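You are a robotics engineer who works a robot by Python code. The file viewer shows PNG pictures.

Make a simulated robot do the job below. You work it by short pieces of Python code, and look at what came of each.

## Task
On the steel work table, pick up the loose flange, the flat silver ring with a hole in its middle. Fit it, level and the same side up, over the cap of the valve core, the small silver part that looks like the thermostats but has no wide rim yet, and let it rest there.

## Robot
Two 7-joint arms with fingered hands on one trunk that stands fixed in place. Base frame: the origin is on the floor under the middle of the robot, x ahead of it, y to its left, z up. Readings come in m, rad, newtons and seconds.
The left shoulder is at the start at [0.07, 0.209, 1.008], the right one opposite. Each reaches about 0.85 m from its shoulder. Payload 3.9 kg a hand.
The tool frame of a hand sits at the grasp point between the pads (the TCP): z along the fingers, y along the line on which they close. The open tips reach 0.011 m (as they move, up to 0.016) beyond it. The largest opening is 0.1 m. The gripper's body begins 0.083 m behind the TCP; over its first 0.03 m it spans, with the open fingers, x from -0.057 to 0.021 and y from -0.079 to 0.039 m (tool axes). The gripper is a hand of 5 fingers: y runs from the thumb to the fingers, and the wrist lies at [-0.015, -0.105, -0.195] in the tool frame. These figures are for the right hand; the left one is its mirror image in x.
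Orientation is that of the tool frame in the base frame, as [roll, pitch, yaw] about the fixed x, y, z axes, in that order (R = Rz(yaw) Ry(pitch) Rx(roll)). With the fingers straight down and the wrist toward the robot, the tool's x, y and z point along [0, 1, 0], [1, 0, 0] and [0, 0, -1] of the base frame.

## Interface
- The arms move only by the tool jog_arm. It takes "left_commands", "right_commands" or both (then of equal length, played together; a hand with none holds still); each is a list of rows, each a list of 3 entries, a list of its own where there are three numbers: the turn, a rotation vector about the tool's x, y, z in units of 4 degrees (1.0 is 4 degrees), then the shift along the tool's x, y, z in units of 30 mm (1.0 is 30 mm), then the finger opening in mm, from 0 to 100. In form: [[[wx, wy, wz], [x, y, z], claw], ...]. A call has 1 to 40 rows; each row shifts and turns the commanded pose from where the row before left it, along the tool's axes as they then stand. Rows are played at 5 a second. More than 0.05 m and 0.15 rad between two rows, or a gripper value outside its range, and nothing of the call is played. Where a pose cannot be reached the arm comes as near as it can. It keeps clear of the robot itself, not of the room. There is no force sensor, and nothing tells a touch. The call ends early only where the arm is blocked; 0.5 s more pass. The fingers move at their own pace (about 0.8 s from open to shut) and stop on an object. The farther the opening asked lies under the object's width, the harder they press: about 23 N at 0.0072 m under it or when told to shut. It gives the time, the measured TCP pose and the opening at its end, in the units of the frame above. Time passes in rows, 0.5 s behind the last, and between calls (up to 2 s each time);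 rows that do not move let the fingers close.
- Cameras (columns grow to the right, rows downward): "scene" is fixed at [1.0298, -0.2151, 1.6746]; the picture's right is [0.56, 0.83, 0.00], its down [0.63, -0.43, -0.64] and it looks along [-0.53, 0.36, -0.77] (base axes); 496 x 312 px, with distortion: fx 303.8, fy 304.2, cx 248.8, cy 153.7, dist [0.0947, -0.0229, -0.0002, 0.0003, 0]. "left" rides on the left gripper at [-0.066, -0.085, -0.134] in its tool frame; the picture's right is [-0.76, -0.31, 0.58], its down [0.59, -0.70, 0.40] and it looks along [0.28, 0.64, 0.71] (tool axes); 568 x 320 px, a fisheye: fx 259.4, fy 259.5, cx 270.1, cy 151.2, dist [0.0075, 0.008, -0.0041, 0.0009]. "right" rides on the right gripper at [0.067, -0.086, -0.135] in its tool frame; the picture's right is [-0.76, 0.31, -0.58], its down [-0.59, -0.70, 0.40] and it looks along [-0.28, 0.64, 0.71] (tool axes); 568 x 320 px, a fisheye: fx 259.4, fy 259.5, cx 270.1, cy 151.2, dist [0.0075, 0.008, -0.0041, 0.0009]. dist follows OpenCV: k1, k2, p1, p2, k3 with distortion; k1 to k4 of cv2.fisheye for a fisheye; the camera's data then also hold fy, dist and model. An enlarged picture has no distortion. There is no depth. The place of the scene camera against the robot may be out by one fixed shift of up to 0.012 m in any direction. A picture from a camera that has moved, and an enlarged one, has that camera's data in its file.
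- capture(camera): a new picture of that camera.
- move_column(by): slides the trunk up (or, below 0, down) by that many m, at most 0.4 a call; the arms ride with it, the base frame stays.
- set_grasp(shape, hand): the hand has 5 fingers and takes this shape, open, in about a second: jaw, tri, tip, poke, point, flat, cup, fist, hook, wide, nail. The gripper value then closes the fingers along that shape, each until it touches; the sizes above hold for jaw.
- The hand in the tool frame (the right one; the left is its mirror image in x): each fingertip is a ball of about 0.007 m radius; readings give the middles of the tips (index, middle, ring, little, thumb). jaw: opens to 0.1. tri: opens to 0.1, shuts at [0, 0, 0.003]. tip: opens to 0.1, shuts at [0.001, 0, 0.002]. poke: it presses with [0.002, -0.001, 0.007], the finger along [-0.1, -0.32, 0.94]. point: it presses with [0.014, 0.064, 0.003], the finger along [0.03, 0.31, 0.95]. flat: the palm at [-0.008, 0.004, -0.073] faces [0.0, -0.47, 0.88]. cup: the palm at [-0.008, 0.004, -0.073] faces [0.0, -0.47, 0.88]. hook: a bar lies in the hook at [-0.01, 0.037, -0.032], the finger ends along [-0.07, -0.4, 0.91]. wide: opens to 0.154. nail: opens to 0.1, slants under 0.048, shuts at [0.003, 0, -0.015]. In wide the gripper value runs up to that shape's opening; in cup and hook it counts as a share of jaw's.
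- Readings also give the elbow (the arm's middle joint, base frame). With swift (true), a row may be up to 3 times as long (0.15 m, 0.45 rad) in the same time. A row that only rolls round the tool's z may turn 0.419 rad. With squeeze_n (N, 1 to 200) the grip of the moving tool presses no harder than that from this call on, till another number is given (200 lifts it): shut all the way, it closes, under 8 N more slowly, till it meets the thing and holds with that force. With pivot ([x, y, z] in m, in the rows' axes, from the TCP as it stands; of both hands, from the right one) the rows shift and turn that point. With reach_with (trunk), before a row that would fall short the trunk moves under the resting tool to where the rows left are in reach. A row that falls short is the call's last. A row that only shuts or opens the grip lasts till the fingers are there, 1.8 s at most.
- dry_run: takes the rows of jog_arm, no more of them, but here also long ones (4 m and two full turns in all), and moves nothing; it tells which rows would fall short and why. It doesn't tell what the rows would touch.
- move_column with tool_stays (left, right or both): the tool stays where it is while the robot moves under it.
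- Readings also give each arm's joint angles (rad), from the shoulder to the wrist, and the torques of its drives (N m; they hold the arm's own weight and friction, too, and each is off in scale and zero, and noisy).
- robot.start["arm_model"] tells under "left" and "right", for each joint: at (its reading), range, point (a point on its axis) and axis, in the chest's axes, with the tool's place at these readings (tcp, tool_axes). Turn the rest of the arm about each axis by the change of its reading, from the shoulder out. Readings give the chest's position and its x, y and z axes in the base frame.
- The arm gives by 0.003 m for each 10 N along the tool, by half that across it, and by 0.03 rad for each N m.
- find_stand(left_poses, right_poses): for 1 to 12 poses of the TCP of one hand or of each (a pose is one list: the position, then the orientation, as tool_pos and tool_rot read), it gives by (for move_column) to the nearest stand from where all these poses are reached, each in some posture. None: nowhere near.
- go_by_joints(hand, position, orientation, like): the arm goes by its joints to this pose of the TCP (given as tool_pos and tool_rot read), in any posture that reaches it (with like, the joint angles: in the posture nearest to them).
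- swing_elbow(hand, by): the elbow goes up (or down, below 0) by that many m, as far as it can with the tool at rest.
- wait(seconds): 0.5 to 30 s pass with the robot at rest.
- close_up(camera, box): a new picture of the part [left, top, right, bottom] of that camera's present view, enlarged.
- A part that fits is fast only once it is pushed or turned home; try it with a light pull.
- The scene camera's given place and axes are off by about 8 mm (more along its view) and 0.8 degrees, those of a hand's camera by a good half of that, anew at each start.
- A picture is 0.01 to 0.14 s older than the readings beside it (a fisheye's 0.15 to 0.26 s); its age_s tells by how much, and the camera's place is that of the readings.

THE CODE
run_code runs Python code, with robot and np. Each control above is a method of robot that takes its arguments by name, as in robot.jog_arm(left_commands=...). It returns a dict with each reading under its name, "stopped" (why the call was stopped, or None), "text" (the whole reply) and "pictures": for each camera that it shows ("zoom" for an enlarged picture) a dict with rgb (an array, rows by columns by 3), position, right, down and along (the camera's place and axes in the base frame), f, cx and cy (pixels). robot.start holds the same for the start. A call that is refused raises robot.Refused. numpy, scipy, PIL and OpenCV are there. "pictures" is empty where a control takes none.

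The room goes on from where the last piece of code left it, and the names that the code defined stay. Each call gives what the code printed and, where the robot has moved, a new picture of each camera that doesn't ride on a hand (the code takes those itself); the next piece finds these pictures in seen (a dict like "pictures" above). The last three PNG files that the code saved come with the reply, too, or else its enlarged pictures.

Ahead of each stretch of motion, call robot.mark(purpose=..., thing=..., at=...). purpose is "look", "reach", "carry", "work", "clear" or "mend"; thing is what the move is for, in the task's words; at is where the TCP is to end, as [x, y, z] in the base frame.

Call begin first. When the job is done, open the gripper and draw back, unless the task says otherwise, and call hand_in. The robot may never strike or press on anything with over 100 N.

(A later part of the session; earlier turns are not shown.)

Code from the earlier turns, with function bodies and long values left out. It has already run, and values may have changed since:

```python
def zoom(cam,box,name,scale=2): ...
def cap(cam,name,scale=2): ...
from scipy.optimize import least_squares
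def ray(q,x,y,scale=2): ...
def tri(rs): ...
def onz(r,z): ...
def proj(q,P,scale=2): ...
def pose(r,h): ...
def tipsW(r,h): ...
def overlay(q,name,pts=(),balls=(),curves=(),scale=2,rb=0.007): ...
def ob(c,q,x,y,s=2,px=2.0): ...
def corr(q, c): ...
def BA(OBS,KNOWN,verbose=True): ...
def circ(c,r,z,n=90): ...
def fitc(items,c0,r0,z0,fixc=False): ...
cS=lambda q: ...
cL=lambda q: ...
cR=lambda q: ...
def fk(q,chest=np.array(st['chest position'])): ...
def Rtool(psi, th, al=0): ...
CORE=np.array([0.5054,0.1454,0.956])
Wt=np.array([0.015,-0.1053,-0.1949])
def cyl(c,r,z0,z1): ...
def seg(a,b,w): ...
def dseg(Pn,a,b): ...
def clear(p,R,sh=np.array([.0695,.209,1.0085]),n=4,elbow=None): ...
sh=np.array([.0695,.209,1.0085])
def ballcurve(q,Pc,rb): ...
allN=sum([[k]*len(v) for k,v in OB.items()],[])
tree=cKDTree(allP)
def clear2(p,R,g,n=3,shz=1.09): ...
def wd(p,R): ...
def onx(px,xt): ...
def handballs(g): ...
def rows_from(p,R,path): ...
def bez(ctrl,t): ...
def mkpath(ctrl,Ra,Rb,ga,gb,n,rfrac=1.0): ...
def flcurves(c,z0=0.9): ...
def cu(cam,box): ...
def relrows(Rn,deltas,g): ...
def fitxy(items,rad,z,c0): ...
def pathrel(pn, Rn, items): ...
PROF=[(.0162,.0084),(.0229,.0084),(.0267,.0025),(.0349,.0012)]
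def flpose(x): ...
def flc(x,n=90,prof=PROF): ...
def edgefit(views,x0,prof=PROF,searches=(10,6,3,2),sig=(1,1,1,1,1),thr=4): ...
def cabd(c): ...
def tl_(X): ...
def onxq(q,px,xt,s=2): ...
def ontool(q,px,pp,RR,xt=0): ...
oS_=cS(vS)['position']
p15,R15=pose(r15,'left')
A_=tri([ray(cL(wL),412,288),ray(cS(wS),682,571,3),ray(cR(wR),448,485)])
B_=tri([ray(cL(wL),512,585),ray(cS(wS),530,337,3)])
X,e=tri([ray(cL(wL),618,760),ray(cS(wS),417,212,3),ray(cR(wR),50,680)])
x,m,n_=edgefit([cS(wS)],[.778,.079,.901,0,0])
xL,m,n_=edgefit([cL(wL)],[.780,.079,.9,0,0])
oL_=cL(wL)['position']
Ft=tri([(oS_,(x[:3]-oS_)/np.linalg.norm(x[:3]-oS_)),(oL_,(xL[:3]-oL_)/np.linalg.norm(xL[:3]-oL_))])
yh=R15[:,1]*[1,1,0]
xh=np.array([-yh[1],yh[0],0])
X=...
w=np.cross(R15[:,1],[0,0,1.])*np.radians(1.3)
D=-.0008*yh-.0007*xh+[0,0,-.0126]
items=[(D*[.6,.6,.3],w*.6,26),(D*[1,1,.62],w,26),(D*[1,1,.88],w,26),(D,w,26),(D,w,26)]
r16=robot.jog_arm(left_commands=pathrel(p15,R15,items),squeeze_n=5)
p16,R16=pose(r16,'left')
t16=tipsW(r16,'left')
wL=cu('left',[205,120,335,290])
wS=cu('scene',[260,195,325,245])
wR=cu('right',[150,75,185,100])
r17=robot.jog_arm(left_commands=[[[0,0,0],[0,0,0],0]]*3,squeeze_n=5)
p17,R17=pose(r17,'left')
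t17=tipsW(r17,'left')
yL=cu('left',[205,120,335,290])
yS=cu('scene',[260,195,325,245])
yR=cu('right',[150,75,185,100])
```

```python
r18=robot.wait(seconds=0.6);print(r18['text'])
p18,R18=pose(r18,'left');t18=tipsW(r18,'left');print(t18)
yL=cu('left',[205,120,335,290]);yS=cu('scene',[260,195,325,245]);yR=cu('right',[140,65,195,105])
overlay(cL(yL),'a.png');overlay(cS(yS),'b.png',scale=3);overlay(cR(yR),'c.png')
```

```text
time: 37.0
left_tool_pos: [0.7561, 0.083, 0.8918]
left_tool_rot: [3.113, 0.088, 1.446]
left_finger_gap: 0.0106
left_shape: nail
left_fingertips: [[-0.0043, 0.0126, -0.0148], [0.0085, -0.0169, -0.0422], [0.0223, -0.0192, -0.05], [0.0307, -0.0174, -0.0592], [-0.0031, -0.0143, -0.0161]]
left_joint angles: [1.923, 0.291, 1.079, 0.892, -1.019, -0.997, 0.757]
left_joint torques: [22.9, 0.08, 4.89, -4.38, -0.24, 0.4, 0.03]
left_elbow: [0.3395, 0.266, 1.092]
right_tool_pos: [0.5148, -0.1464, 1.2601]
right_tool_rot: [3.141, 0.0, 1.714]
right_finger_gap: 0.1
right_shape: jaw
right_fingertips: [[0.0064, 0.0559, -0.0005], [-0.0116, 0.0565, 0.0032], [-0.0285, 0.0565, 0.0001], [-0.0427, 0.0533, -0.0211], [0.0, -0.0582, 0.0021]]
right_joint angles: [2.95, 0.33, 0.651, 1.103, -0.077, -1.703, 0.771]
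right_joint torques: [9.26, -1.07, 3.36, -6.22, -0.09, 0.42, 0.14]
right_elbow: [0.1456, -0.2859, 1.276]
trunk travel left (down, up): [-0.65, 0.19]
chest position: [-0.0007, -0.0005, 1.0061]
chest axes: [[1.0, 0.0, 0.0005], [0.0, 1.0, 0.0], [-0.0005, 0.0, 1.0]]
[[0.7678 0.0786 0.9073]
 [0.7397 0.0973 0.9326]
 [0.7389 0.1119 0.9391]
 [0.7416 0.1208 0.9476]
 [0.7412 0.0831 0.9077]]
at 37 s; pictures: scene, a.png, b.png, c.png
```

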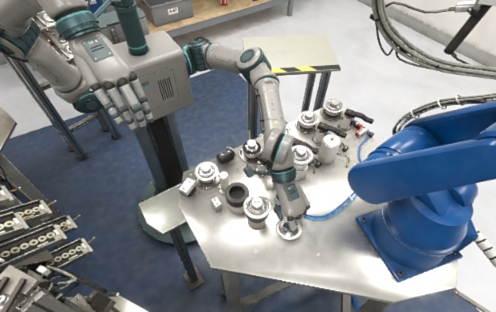

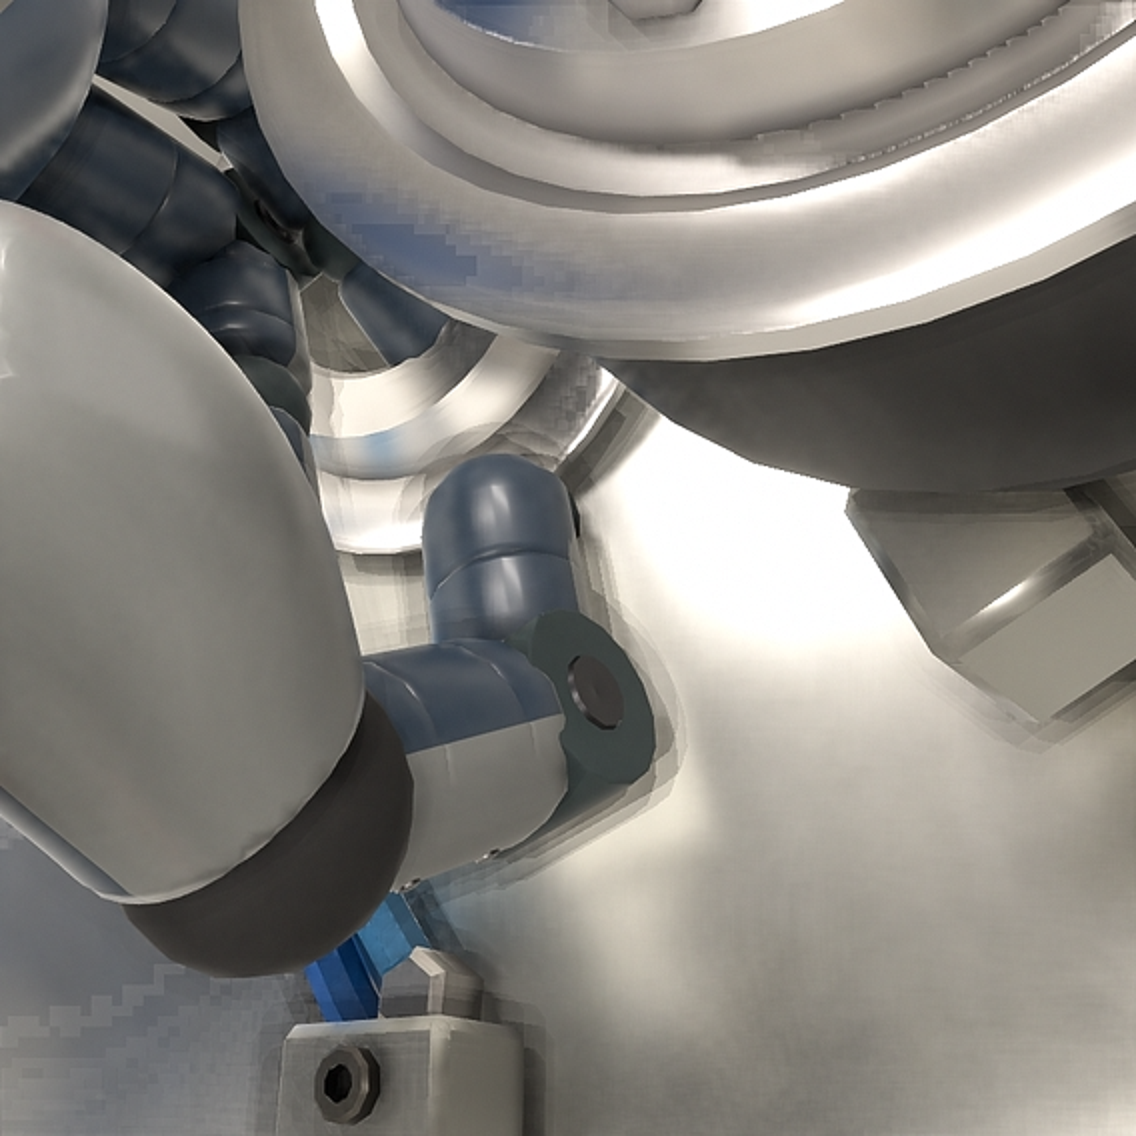

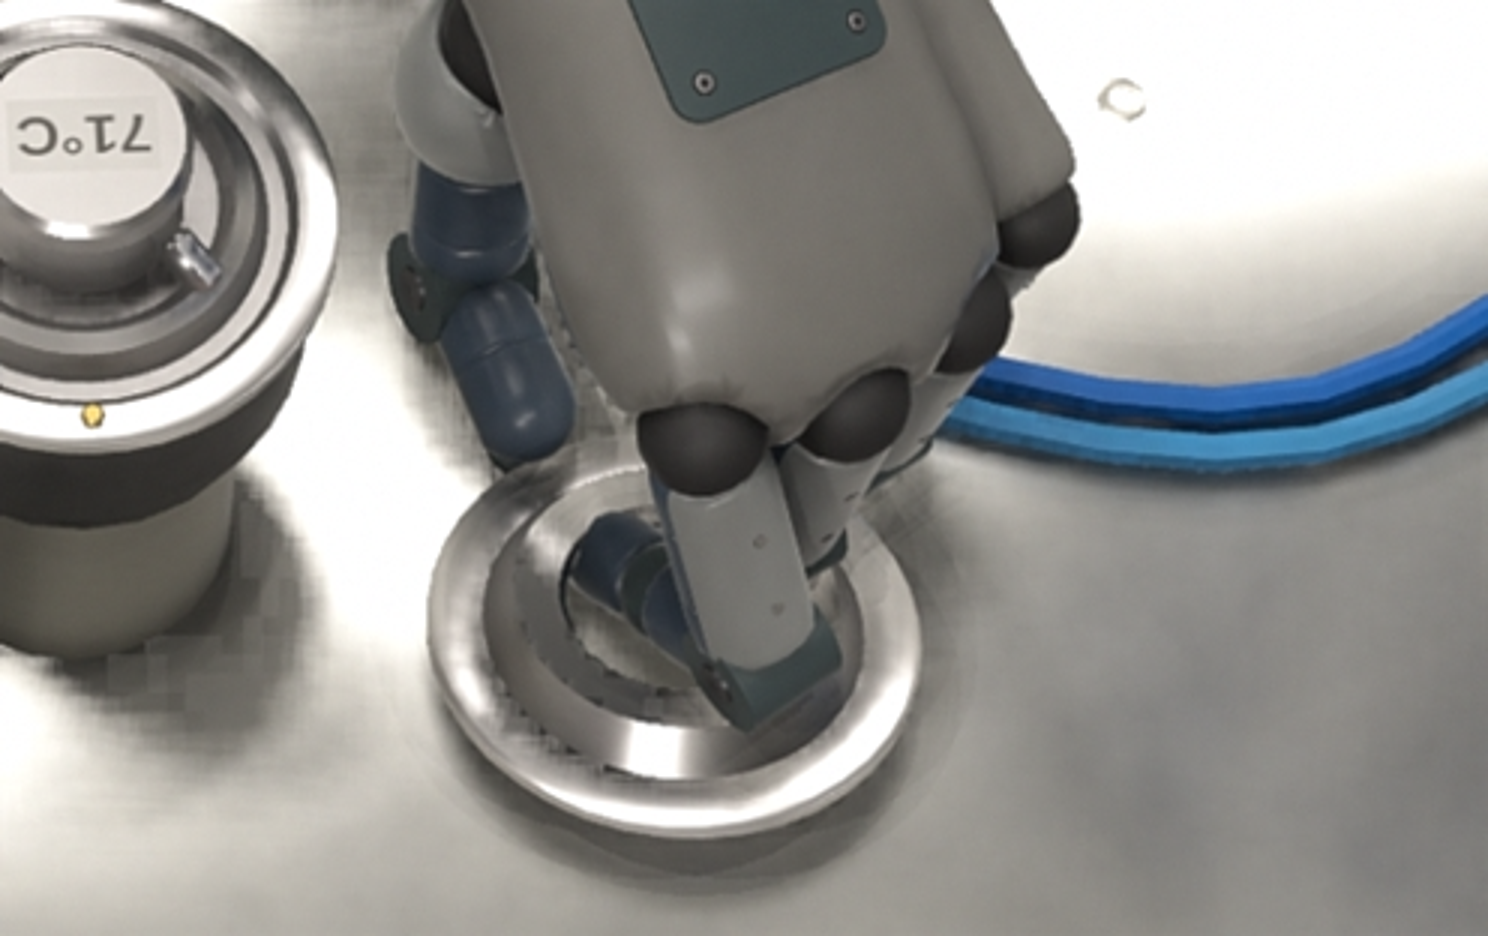

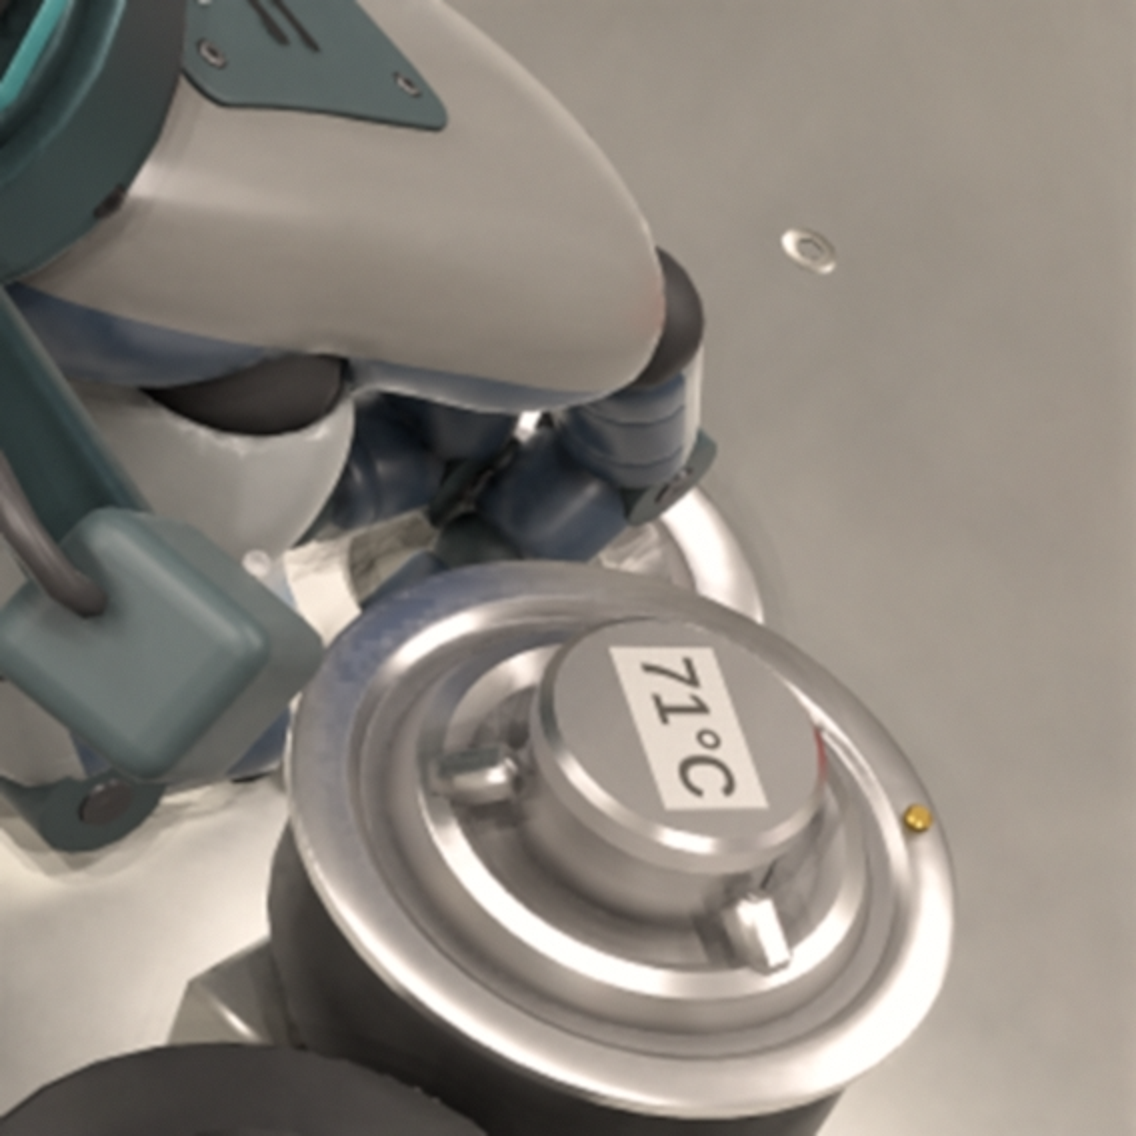

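```python
def manfit(items,x0,prof=PROF):
    # items: (picture, scale, circle index, [pixels])
    def res(x):
        Cs=flc(x,361,prof);out=[]
        for q,s,ci,pts in items:
            uv=proj(q,Cs[ci],s)
            for pt in pts:
                d=np.linalg.norm(uv-pt,axis=1);j=min(d.argmin(),359);t=uv[j+1]-uv[j];t/=np.linalg.norm(t);e=np.array(pt)-uv[j];out.append(t[0]*e[1]-t[1]*e[0])
        return np.array(out)
    s_=least_squares(res,x0,x_scale=[1e-3,1e-3,1e-3,.02,.02],diff_step=1e-5,loss='soft_l1',f_scale=2);return s_.x,np.round(s_.fun,1)
qS_=cS(yS);qL_=cL(yL)
x,f=manfit([(qS_,3,3,[(427,615),(480,733),(600,820),(700,838),(830,805),(922,650),(470,503),(600,440)]),(qS_,3,2,[(484,610),(545,717),(690,779),(800,752),(863,650)]),(qS_,3,1,[(522,590),(560,672),(680,726)]),(qS_,3,0,[(561,590),(590,657),(670,691)]),
 (qL_,2,0,[(345,372),(420,357)]),(qL_,2,1,[(340,436),(420,416),(495,335)]),(qL_,2,2,[(360,478),(480,442),(558,352)]),(qL_,2,3,[(370,552),(600,418)])],[.78,.079,.91,0,-.25])
print(x[:3],np.degrees(x[3:]),f)
x2,m,n_=edgefit([qS_,qL_],x,searches=(4,3,2));print(x2[:3],np.degrees(x2[3:]),m,n_)
overlay(qL_,'a.png',curves=flc(x2));overlay(qS_,'b.png',curves=flc(x2),scale=3)
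cF,RF=flpose(x2);print('in tool',R18.T@(cF-p18),R18.T@RF[:,2]);print('tips in flange',(t18[[0,4]]-cF)@RF)
```

```text
[0.7782 0.0788 0.9059] [-8.159  -9.6448] [-0.2 -4.9  1.9  2.6  1.   3.4  1.8  1.6  1.2 -6.7 -1.  -0.3  1.1 -6.4
 -4.4 -4.1  1.9  5.1  1.3 -6.   6.8 -2.   1.3 -0.2 -0.2  0.2  1.9 -2.
  0.2]
[0.778  0.0789 0.9063] [-6.263  -9.9422] 0.4238655574107569 [307, 101]
in tool [-0.0026  0.0226 -0.0137] [-0.0001 -0.1563 -0.9877]
tips in flange [[-0.0098 -0.0005  0.0027]
 [-0.0359  0.0037  0.0082]]
at 37 s; pictures: a.png, b.png
```

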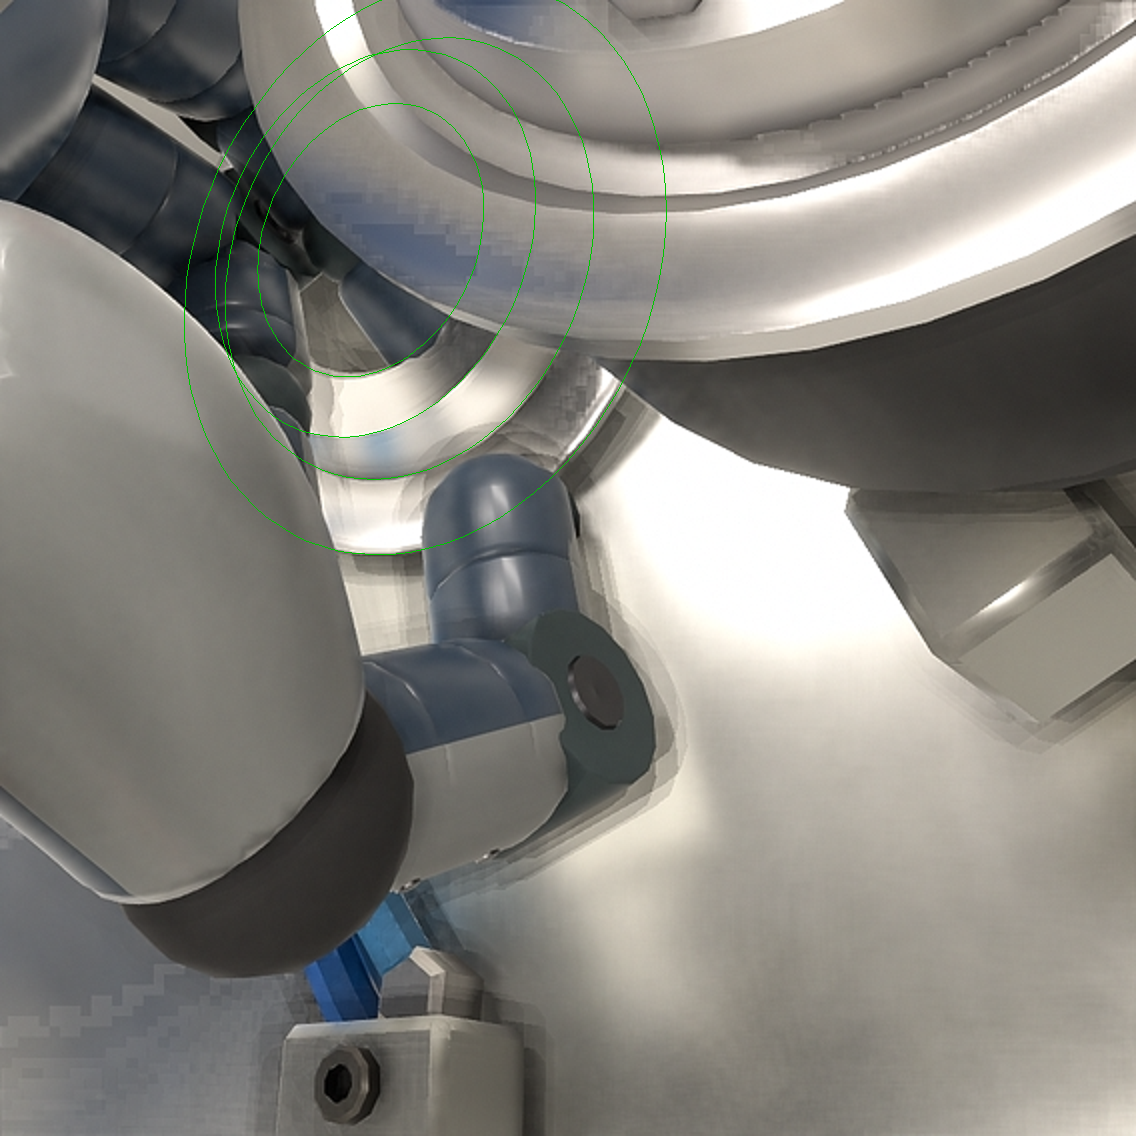

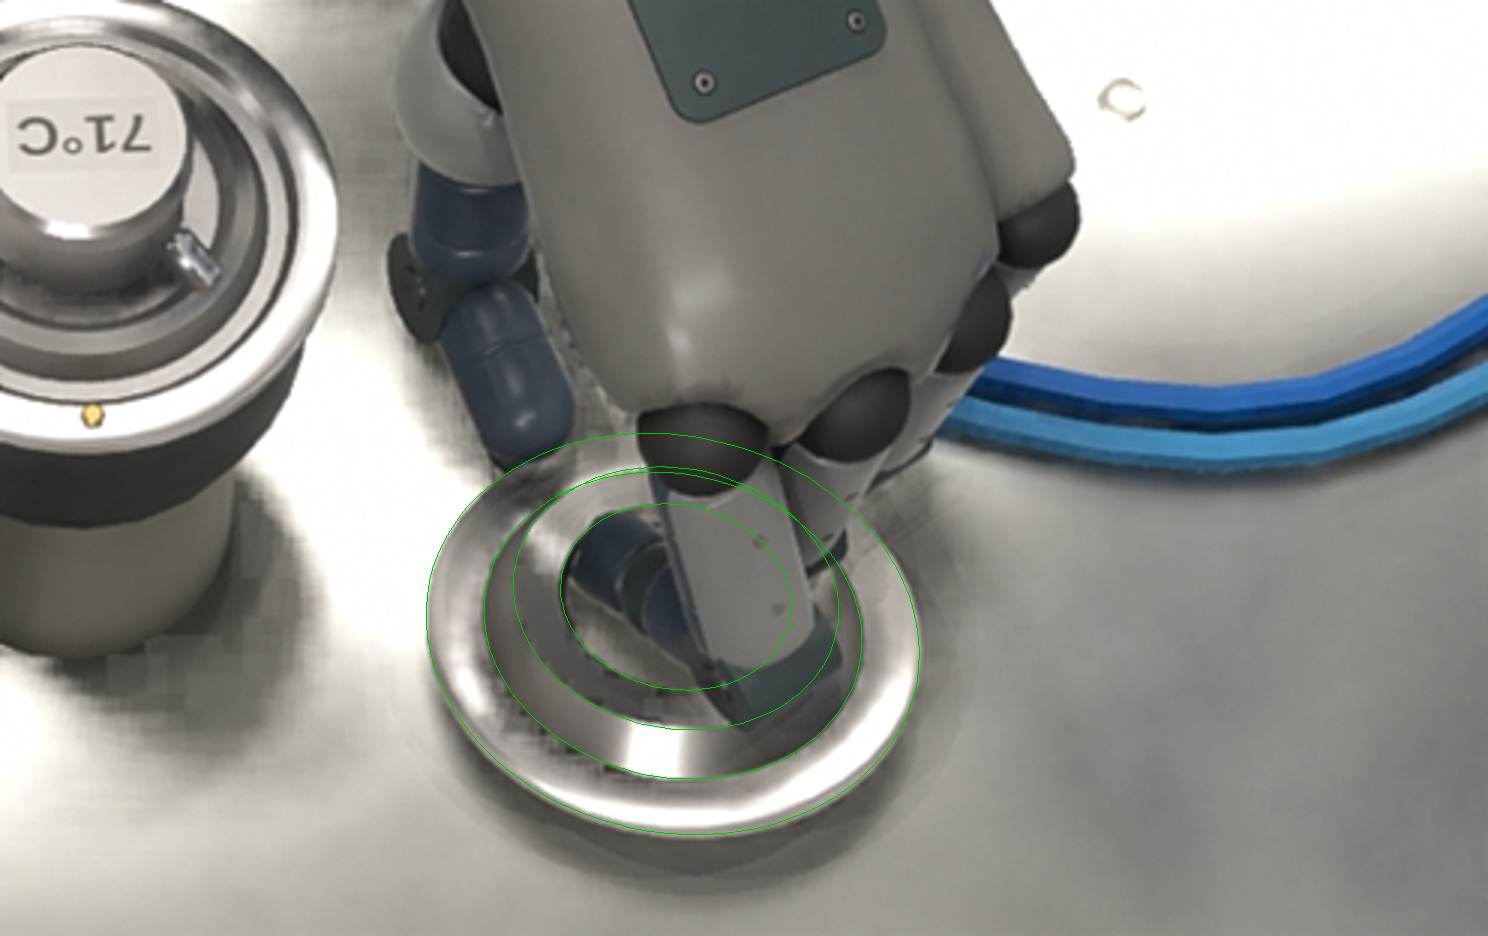

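```python
robot.mark(purpose='carry',thing='loose flange',at=[0.483,0.15,0.952])
r19=robot.jog_arm(left_commands=relrows(R18,[[0,0,.004],[0,0,.007],[0,.0005,.008],[0,.001,.008],[0,.001,.006]],0));print(r19['text'])
p19,R19=pose(r19,'left');t19=tipsW(r19,'left');print(t19)
yL=cu('left',[195,110,335,280]);yS=cu('scene',[260,190,325,240]);yR=cu('right',[135,55,200,105])
cT=R18.T@(cF-p18);nT=R18.T@RF[:,2]
def xfrom(pp,RR,cT,nT):
    n=RR@nT;ax=np.cross([0,0,1.],n);ax=ax/np.linalg.norm(ax)*np.arccos(n[2]);return np.r_[pp+RR@cT,ax[:2]]
xq=xfrom(p19,R19,cT,nT)
overlay(cL(yL),'a.png',curves=flc(xq));overlay(cS(yS),'b.png',scale=3,curves=flc(xq));overlay(cR(yR),'c.png',curves=flc(xq))
```

```text
time: 38.5
left_tool_pos: [0.7553, 0.0861, 0.9244]
left_tool_rot: [3.114, 0.09, 1.447]
left_finger_gap: 0.0102
left_shape: nail
left_fingertips: [[-0.0043, 0.0126, -0.0148], [0.0078, -0.0163, -0.046], [0.0226, -0.0186, -0.0524], [0.0309, -0.0167, -0.0605], [-0.0025, -0.0124, -0.0162]]
left_joint angles: [1.944, 0.288, 1.133, 0.848, -0.993, -1.079, 0.745]
left_joint torques: [24.03, -0.4, 5.41, -5.25, -0.21, 0.39, 0.05]
left_elbow: [0.3389, 0.2654, 1.0982]
right_tool_pos: [0.5155, -0.1481, 1.2585]
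right_tool_rot: [3.141, 0.0, 1.714]
right_finger_gap: 0.1
right_shape: jaw
right_fingertips: [[0.0064, 0.0559, -0.0005], [-0.0116, 0.0565, 0.0032], [-0.0285, 0.0565, 0.0001], [-0.0427, 0.0533, -0.0211], [0.0, -0.0582, 0.0021]]
right_joint angles: [2.951, 0.332, 0.651, 1.108, -0.079, -1.698, 0.77]
right_joint torques: [9.14, -1.13, 3.69, -6.26, -0.13, 0.36, 0.14]
right_elbow: [0.1457, -0.2881, 1.2759]
left joints allow a turn about the tool's z of: [0.524, -0.873]
trunk travel left (down, up): [-0.65, 0.19]
chest position: [0.0006, -0.0004, 1.0077]
chest axes: [[1.0, 0.0, 0.0], [0.0, 1.0, 0.0], [0.0, 0.0, 1.0]]
[[0.767  0.0817 0.9399]
 [0.7393 0.1    0.969 ]
 [0.7388 0.1155 0.974 ]
 [0.7415 0.1243 0.9814]
 [0.7424 0.0866 0.9404]]
at 39 s; pictures: scene, a.png, b.png, c.png
```

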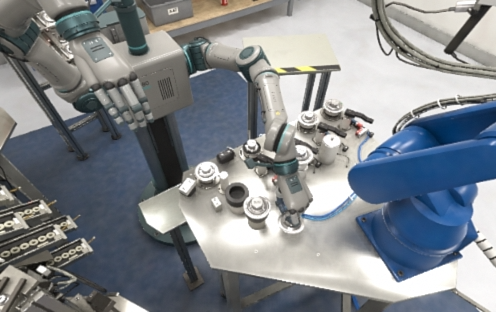

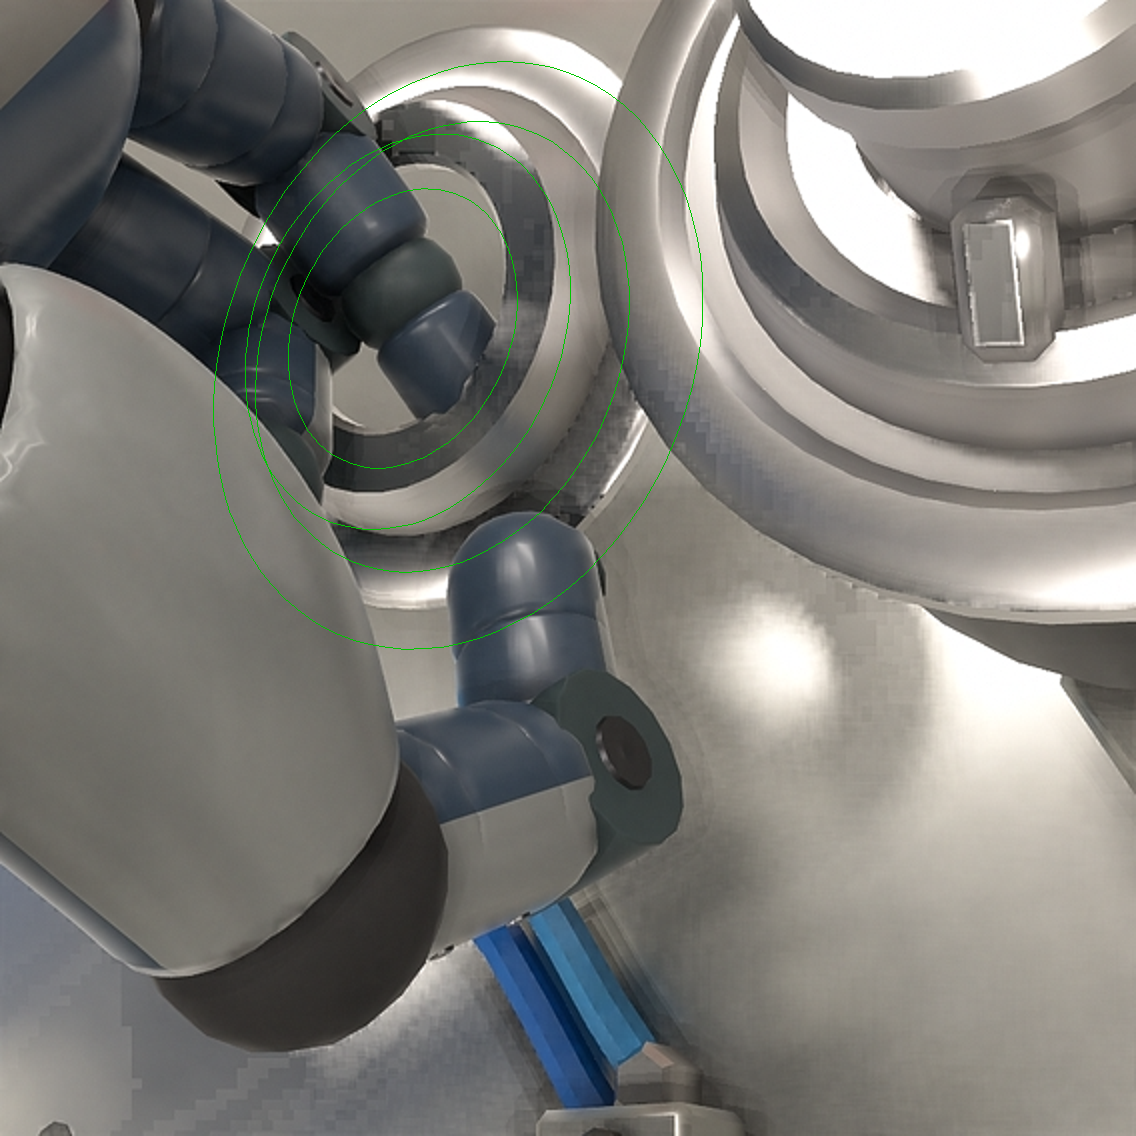

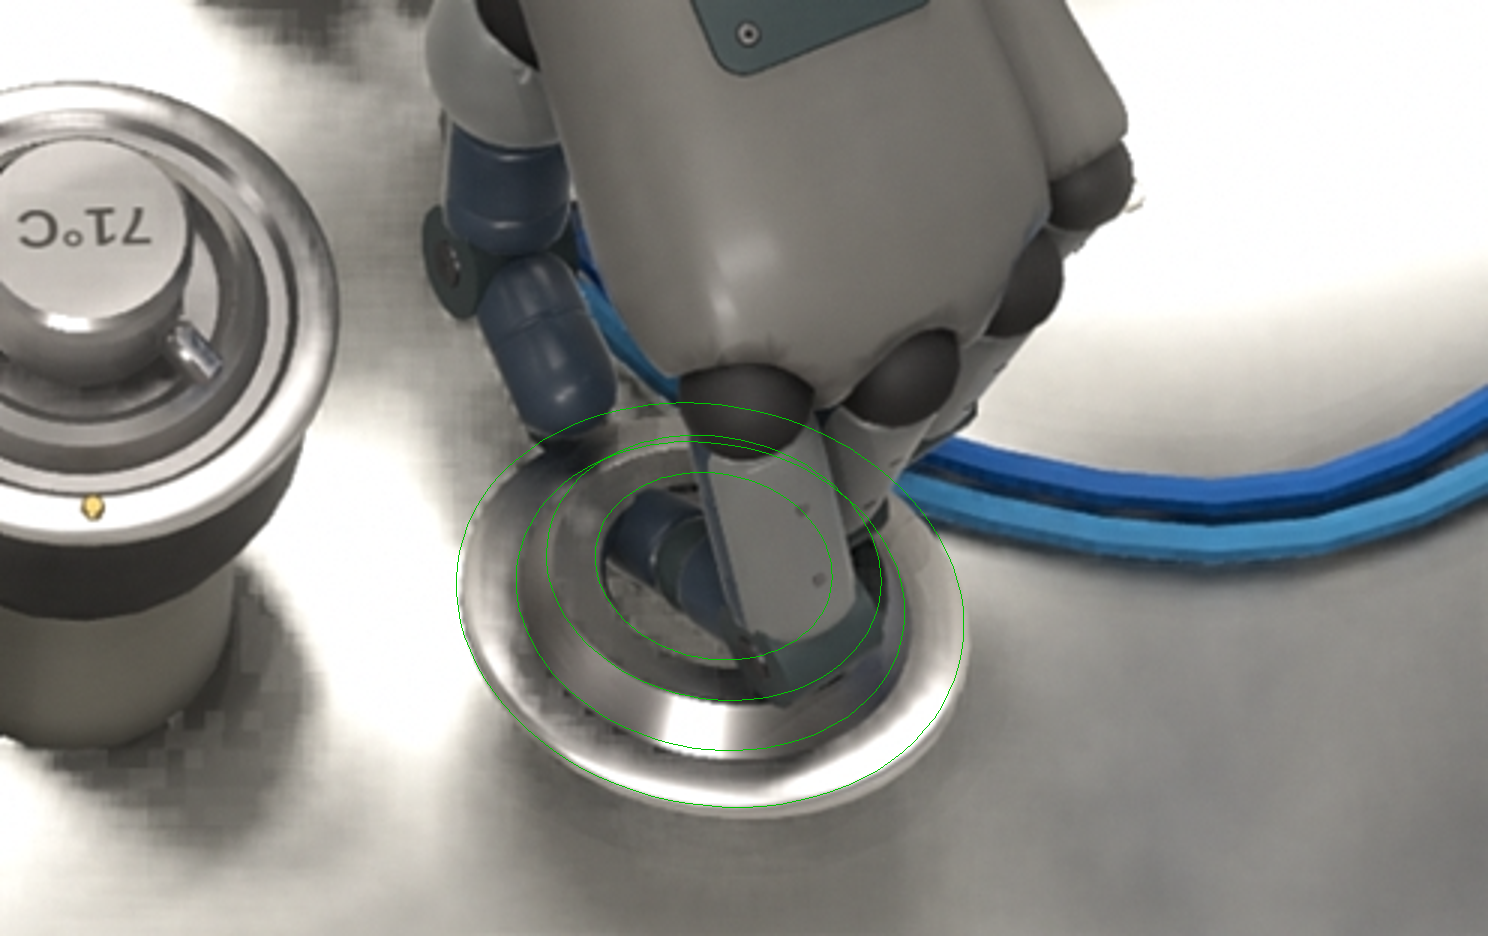

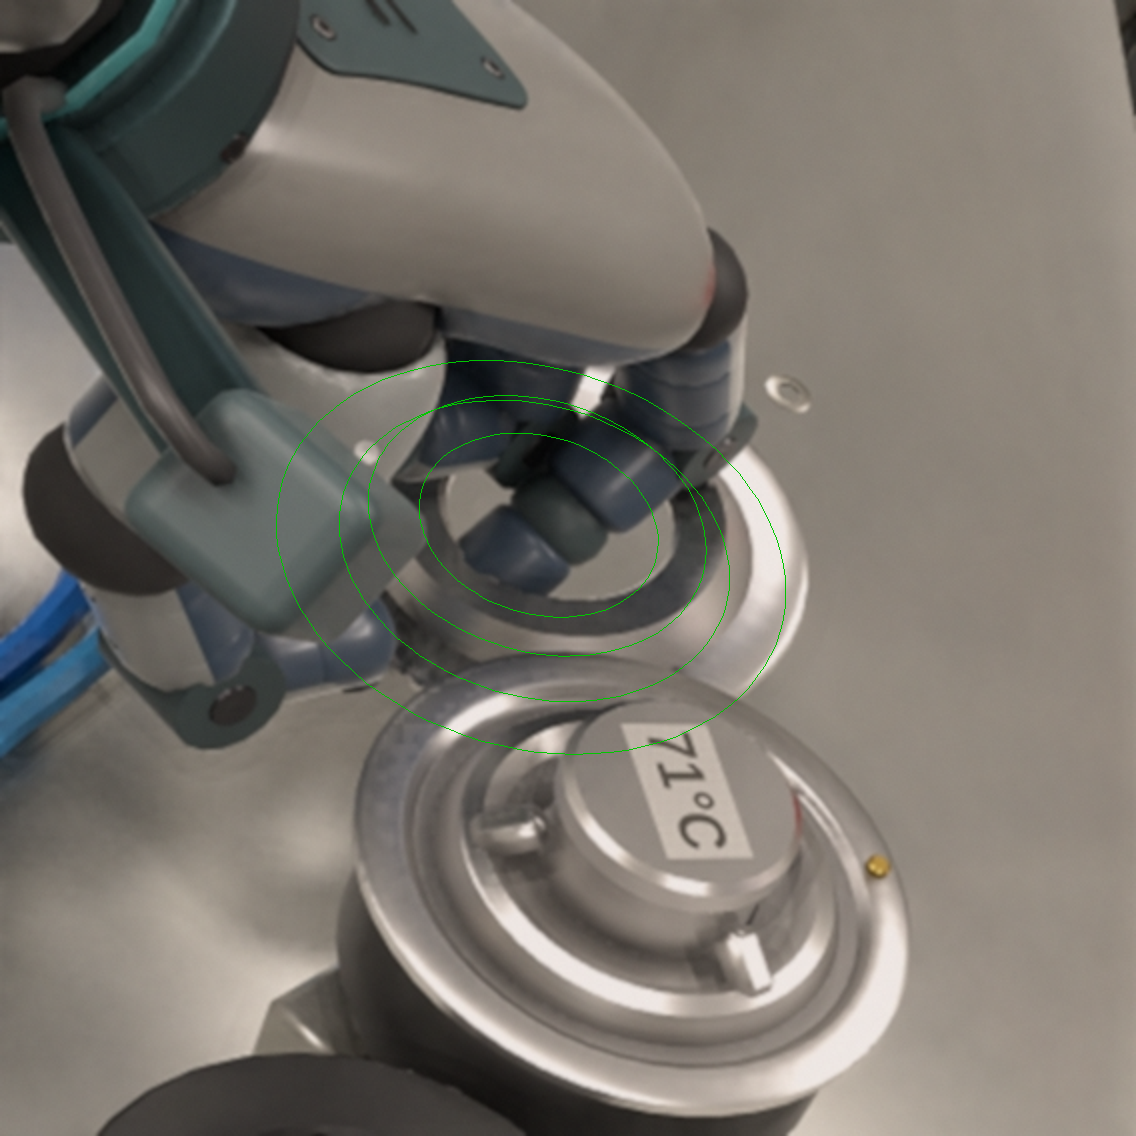

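```python
qS_=cS(yS);qL_=cL(yL);qR_=cR(yR)
itemsL=[(qL_,2,0,[(430,165),(490,200),(506,270),(365,434),(410,428)]),(qL_,2,1,[(440,99),(530,160),(555,260),(535,360),(470,448),(370,492)]),(qL_,2,2,[(470,86),(575,150),(585,420),(510,500),(390,535)]),(qL_,2,3,[(490,26),(600,70),(400,608),(612,480)])]
itemsS=[(qS_,3,3,[(461,600),(530,738),(650,806),(760,818),(900,765),(970,650),(640,417)]),(qS_,3,2,[(518,585),(580,697),(735,760),(850,728),(911,630)]),(qS_,3,1,[(600,660),(720,702)]),(qS_,3,0,[(599,580),(640,637),(720,667)])]
itemsR=[(qR_,2,3,[(808,575),(790,500),(760,680)]),(qR_,2,2,[(752,560),(730,490)]),(qR_,2,1,[(722,540),(690,605),(590,634),(480,608)]),(qR_,2,0,[(676,540),(650,587),(590,600)])]
for nm,it in (('L',itemsL),('S',itemsS),('all',itemsL+itemsS+itemsR)):
    x,f=manfit(it,xq+[0.002,0,.003,-.05,-.05]);cF,RF=flpose(x);print(nm,x[:3],np.degrees(x[3:]),np.abs(f).mean(),'tool',R19.T@(cF-p19),R19.T@RF[:,2])
x2,m,n_=edgefit([qL_],manfit(itemsL,x)[0],searches=(4,3,2));cF,RF=flpose(x2);print(x2[:3],np.degrees(x2[3:]),m,n_,R19.T@(cF-p19),R19.T@RF[:,2])
x3,m,n_=edgefit([qL_,qS_,qR_],x,searches=(4,3,2));cF,RF=flpose(x3);print(x3[:3],np.degrees(x3[3:]),m,n_,R19.T@(cF-p19),R19.T@RF[:,2])
print('tips in flange',(t19[[0,4]]-cF)@RF)
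overlay(qL_,'a.png',curves=flc(x3),balls=t19[[0,4]]);overlay(qS_,'b.png',curves=flc(x3),scale=3,balls=t19[[0,4]]);overlay(qR_,'c.png',curves=flc(x3),balls=t19[[0,4]])
```

```text
L [0.7823 0.0811 0.9395] [ -8.2088 -12.3768] 2.99 tool [-0.003   0.0278 -0.0141] [ 0.0269 -0.2025 -0.9789]
S [0.7803 0.0797 0.9437] [ -6.7431 -10.7055] 1.6352941176470588 tool [-0.005   0.0261 -0.0182] [ 0.0049 -0.1712 -0.9852]
all [0.7797 0.0806 0.9419] [ -7.0924 -10.4478] 3.277551020408164 tool [-0.004   0.0254 -0.0165] [ 0.0114 -0.1675 -0.9858]
[0.7812 0.0804 0.9403] [ -8.6967 -10.5921] 0.4520029510387869 [251] [-0.0039  0.0268 -0.0149] [ 0.0388 -0.1732 -0.9841]
[0.7796 0.0803 0.9418] [ -8.6186 -10.0831] 0.6097119526817484 [228, 289, 207] [-0.0043  0.0253 -0.0164] [ 0.0384 -0.1644 -0.9857]
tips in flange [[-0.0127  0.0015  0.0005]
 [-0.0368  0.0059  0.006 ]]
at 39 s; pictures: a.png, b.png, c.png
```

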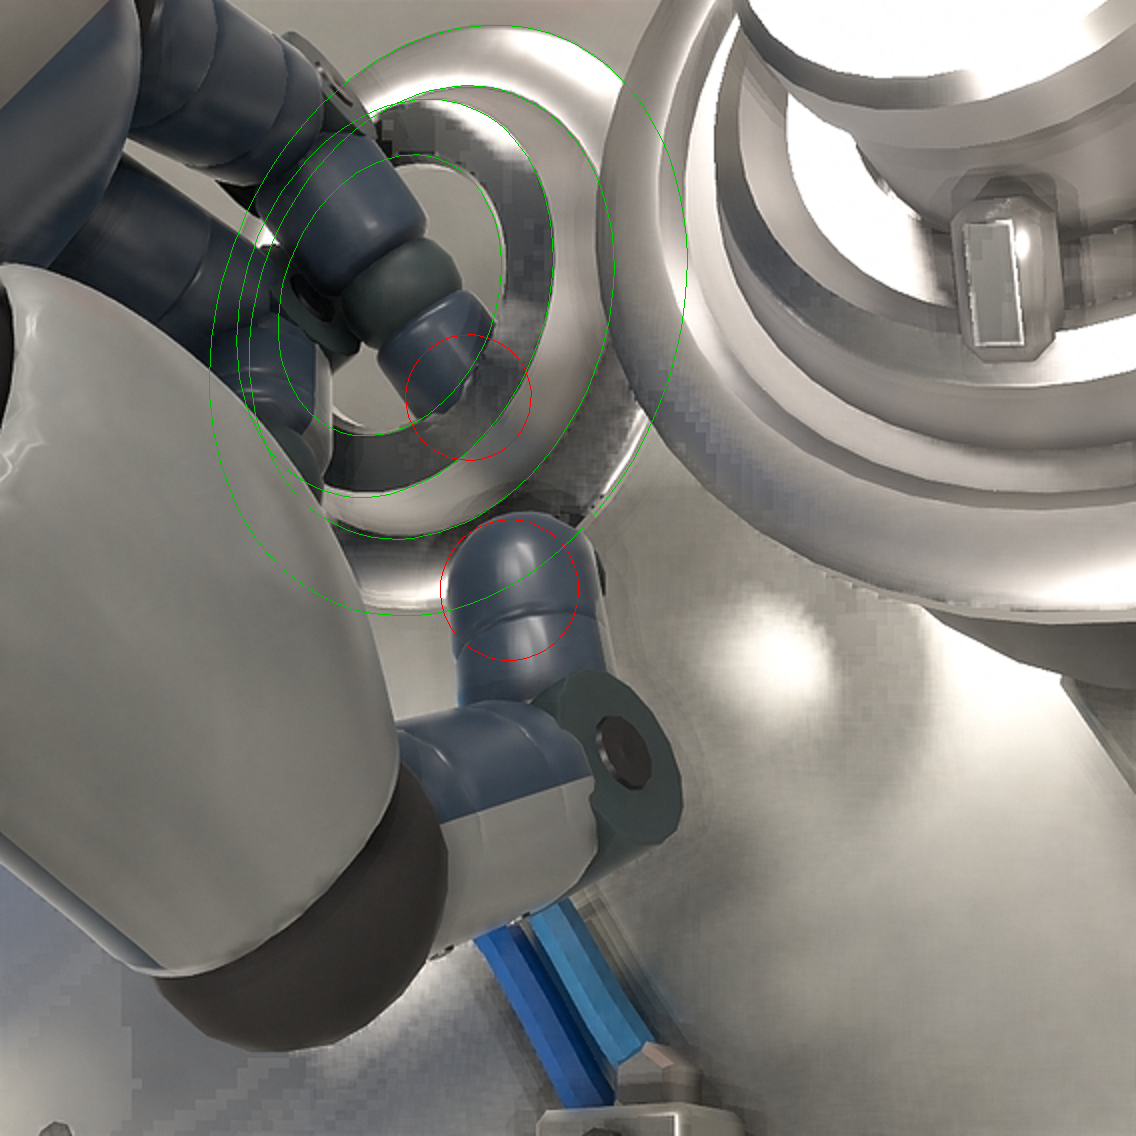

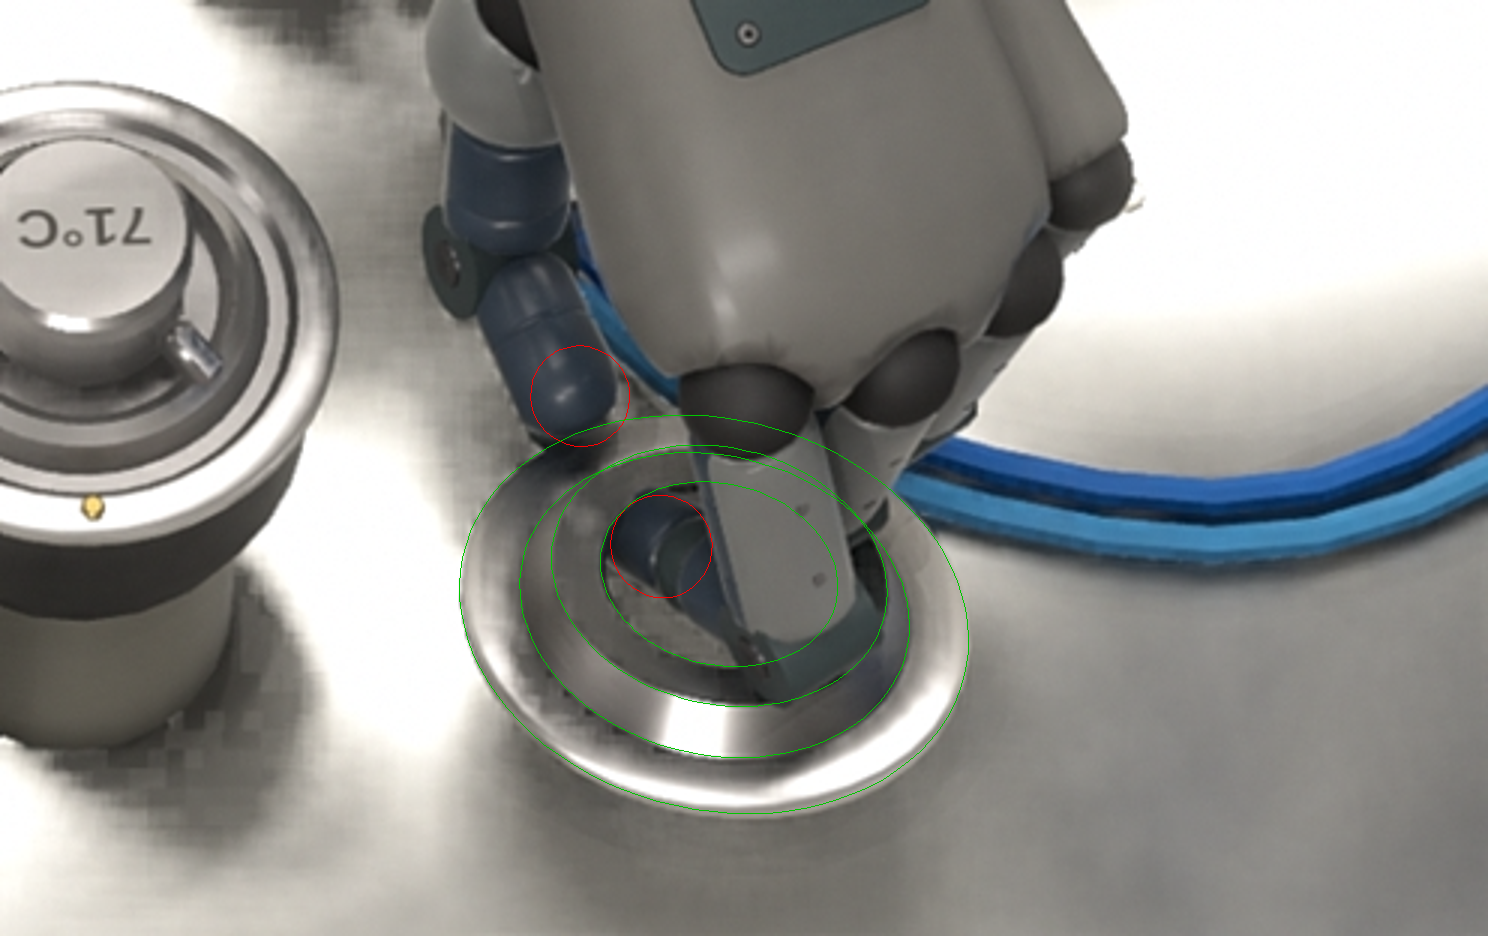

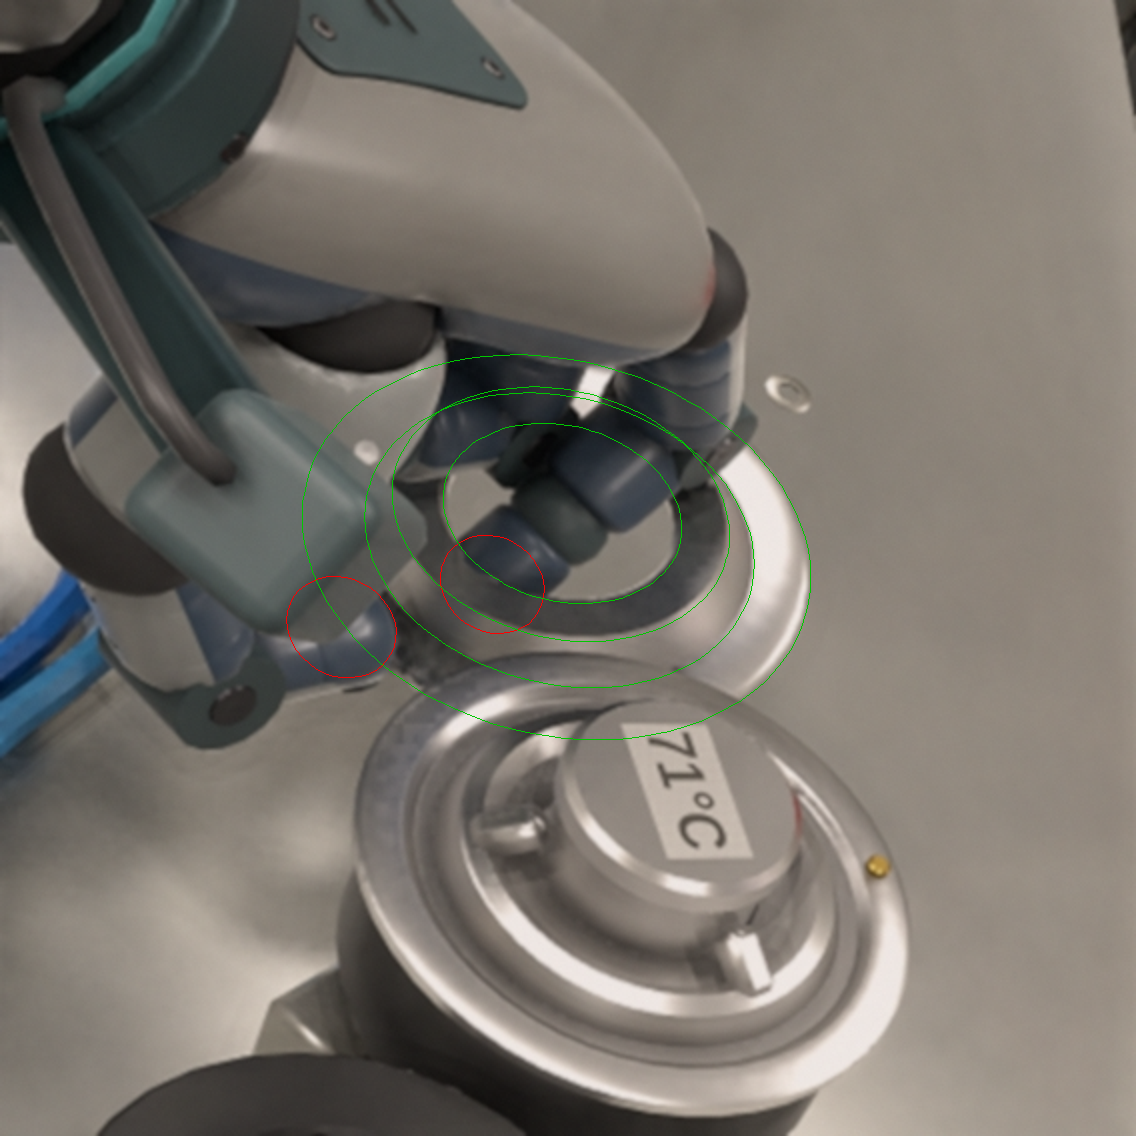

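```python
cT=np.array([-.004,.026,-.016]);nT=np.array([.038,-.168,-.985]);nT/=np.linalg.norm(nT)
Rc=Rtool(-12,2,4);print('flange normal at core',Rc@nT)
pc=np.array([CORE[0],CORE[1],.9665+.016])+.002*Rc[:,1]-Rc@cT;print(pc)
def flclear(pp,RR):
    xq=xfrom(pp,RR,cT,nT);X=np.vstack(flc(xq,36)+[pp+RR@np.array([[-.004,.012,-.006],[-.003,-.012,-.008],[-.003,-.037,-.01]]).T.T@np.eye(3) if False else pp+np.array([[-.004,.012,-.006],[-.003,-.012,-.008],[-.003,-.037,-.01]])@RR.T])
    d,i=tree.query(X);j=d.argmin();return round(float(d[j]),3),allN[i[j]]
ctrl=[p19,[.752,.10,1.02],[.70,.125,1.07],[.56,.15,1.05],[pc[0],pc[1],1.03],pc]
path=mkpath(ctrl,R19,Rc,0,0,22)
for pp,RR,g in path: print(pp,round(np.linalg.norm(pp+RR@Wt-sh),3),flclear(pp,RR),[c for c in clear2(pp,RR,.05,4,1.0085) if c[1]!='ttip'][:2])
d=robot.dry_run(left_commands=rows_from(p19,R19,path+[(pc-[0,0,.017],Rc,0)]));print(d['text'])
```

```text
flange normal at core [-0.2305  0.0527  0.9717]
[0.484  0.1546 0.965 ]
[0.7552 0.0865 0.9268] 0.595 (0.027, 'cable') [(0.02, 'thumb', 'conn'), (0.022, 'thenar', '71')]
[0.7548 0.0876 0.9339] 0.596 (0.025, '71') [(0.024, 'thenar', '71'), (0.026, 'thumb', 'conn')]
[0.7535 0.0895 0.945 ] 0.596 (0.022, '71') [(0.027, 'thenar', '71'), (0.03, 'thumb', '71')]
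[0.7508 0.0923 0.9594] 0.596 (0.022, '71') [(0.032, 'thumb', '71'), (0.033, 'thenar', '71')]
[0.7455 0.096  0.9756] 0.594 (0.021, '71') [(0.036, 'thumb', '71'), (0.044, 'thenar', '71')]
[0.7367 0.1008 0.9924] 0.59 (0.025, '71') [(0.043, 'thumb', '71'), (0.056, 'curl', '71')]
[0.7235 0.1065 1.0084] 0.581 (0.037, '71') [(0.054, 'thumb', 'clamp'), (0.06, 'thumb', '71')]
[0.7053 0.1129 1.0221] 0.568 (0.051, '71') [(0.057, 'thumb', 'clamp'), (0.072, 'curl', '87')]
[0.6823 0.1197 1.0326] 0.549 (0.064, '71') [(0.061, 'thumb', 'clamp'), (0.07, 'curl', '87')]
[0.6552 0.1267 1.0392] 0.526 (0.064, '87') [(0.064, 'thumb', 'clamp'), (0.07, 'curl', '87')]
[0.6256 0.1332 1.0419] 0.5 (0.062, '87') [(0.066, 'thumb', 'clamp'), (0.071, 'curl', '87')]
[0.5954 0.1391 1.0407] 0.472 (0.062, '87') [(0.064, 'thumb', 'clamp'), (0.07, 'curl', '87')]
[0.5668 0.1441 1.0362] 0.443 (0.064, 'clamp') [(0.07, 'thumb', 'clamp'), (0.073, 'curl', '87')]
[0.5415 0.148  1.029 ] 0.417 (0.058, 'clamp') [(0.073, 'curl', 'clamp'), (0.077, 'curl', '87')]
[0.5209 0.1507 1.0199] 0.394 (0.058, 'clamp') [(0.067, 'curl', 'clamp'), (0.086, 'curl', '87')]
[0.5055 0.1526 1.0095] 0.375 (0.056, 'clamp') [(0.063, 'curl', 'clamp'), (0.089, 'curl', 'clamp2')]
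[0.495  0.1537 0.9987] 0.36 (0.048, 'clamp') [(0.059, 'curl', 'clamp'), (0.086, 'curl', 'clamp2')]
[0.4887 0.1542 0.9882] 0.349 (0.04, 'clamp') [(0.056, 'curl', 'clamp'), (0.084, 'curl', 'clamp2')]
[0.4855 0.1545 0.9788] 0.342 (0.035, 'clamp') [(0.054, 'curl', 'clamp'), (0.077, 'curl', 'nb')]
[0.4843 0.1546 0.9714] 0.337 (0.031, 'clamp') [(0.051, 'curl', 'clamp'), (0.071, 'curl', 'nb')]
[0.484  0.1546 0.9667] 0.334 (0.029, 'clamp') [(0.05, 'curl', 'clamp'), (0.068, 'curl', 'nb')]
[0.484  0.1546 0.965 ] 0.334 (0.028, 'clamp') [(0.049, 'curl', 'clamp'), (0.066, 'curl', 'nb')]
every row is in reach
left fingertips at the last pose, as now bent (base frame): [[0.493, 0.148, 0.964], [0.466, 0.165, 0.993], [0.466, 0.18, 1.0], [0.469, 0.187, 1.008], [0.469, 0.154, 0.963]]
at 39 s; pictures: scene
```

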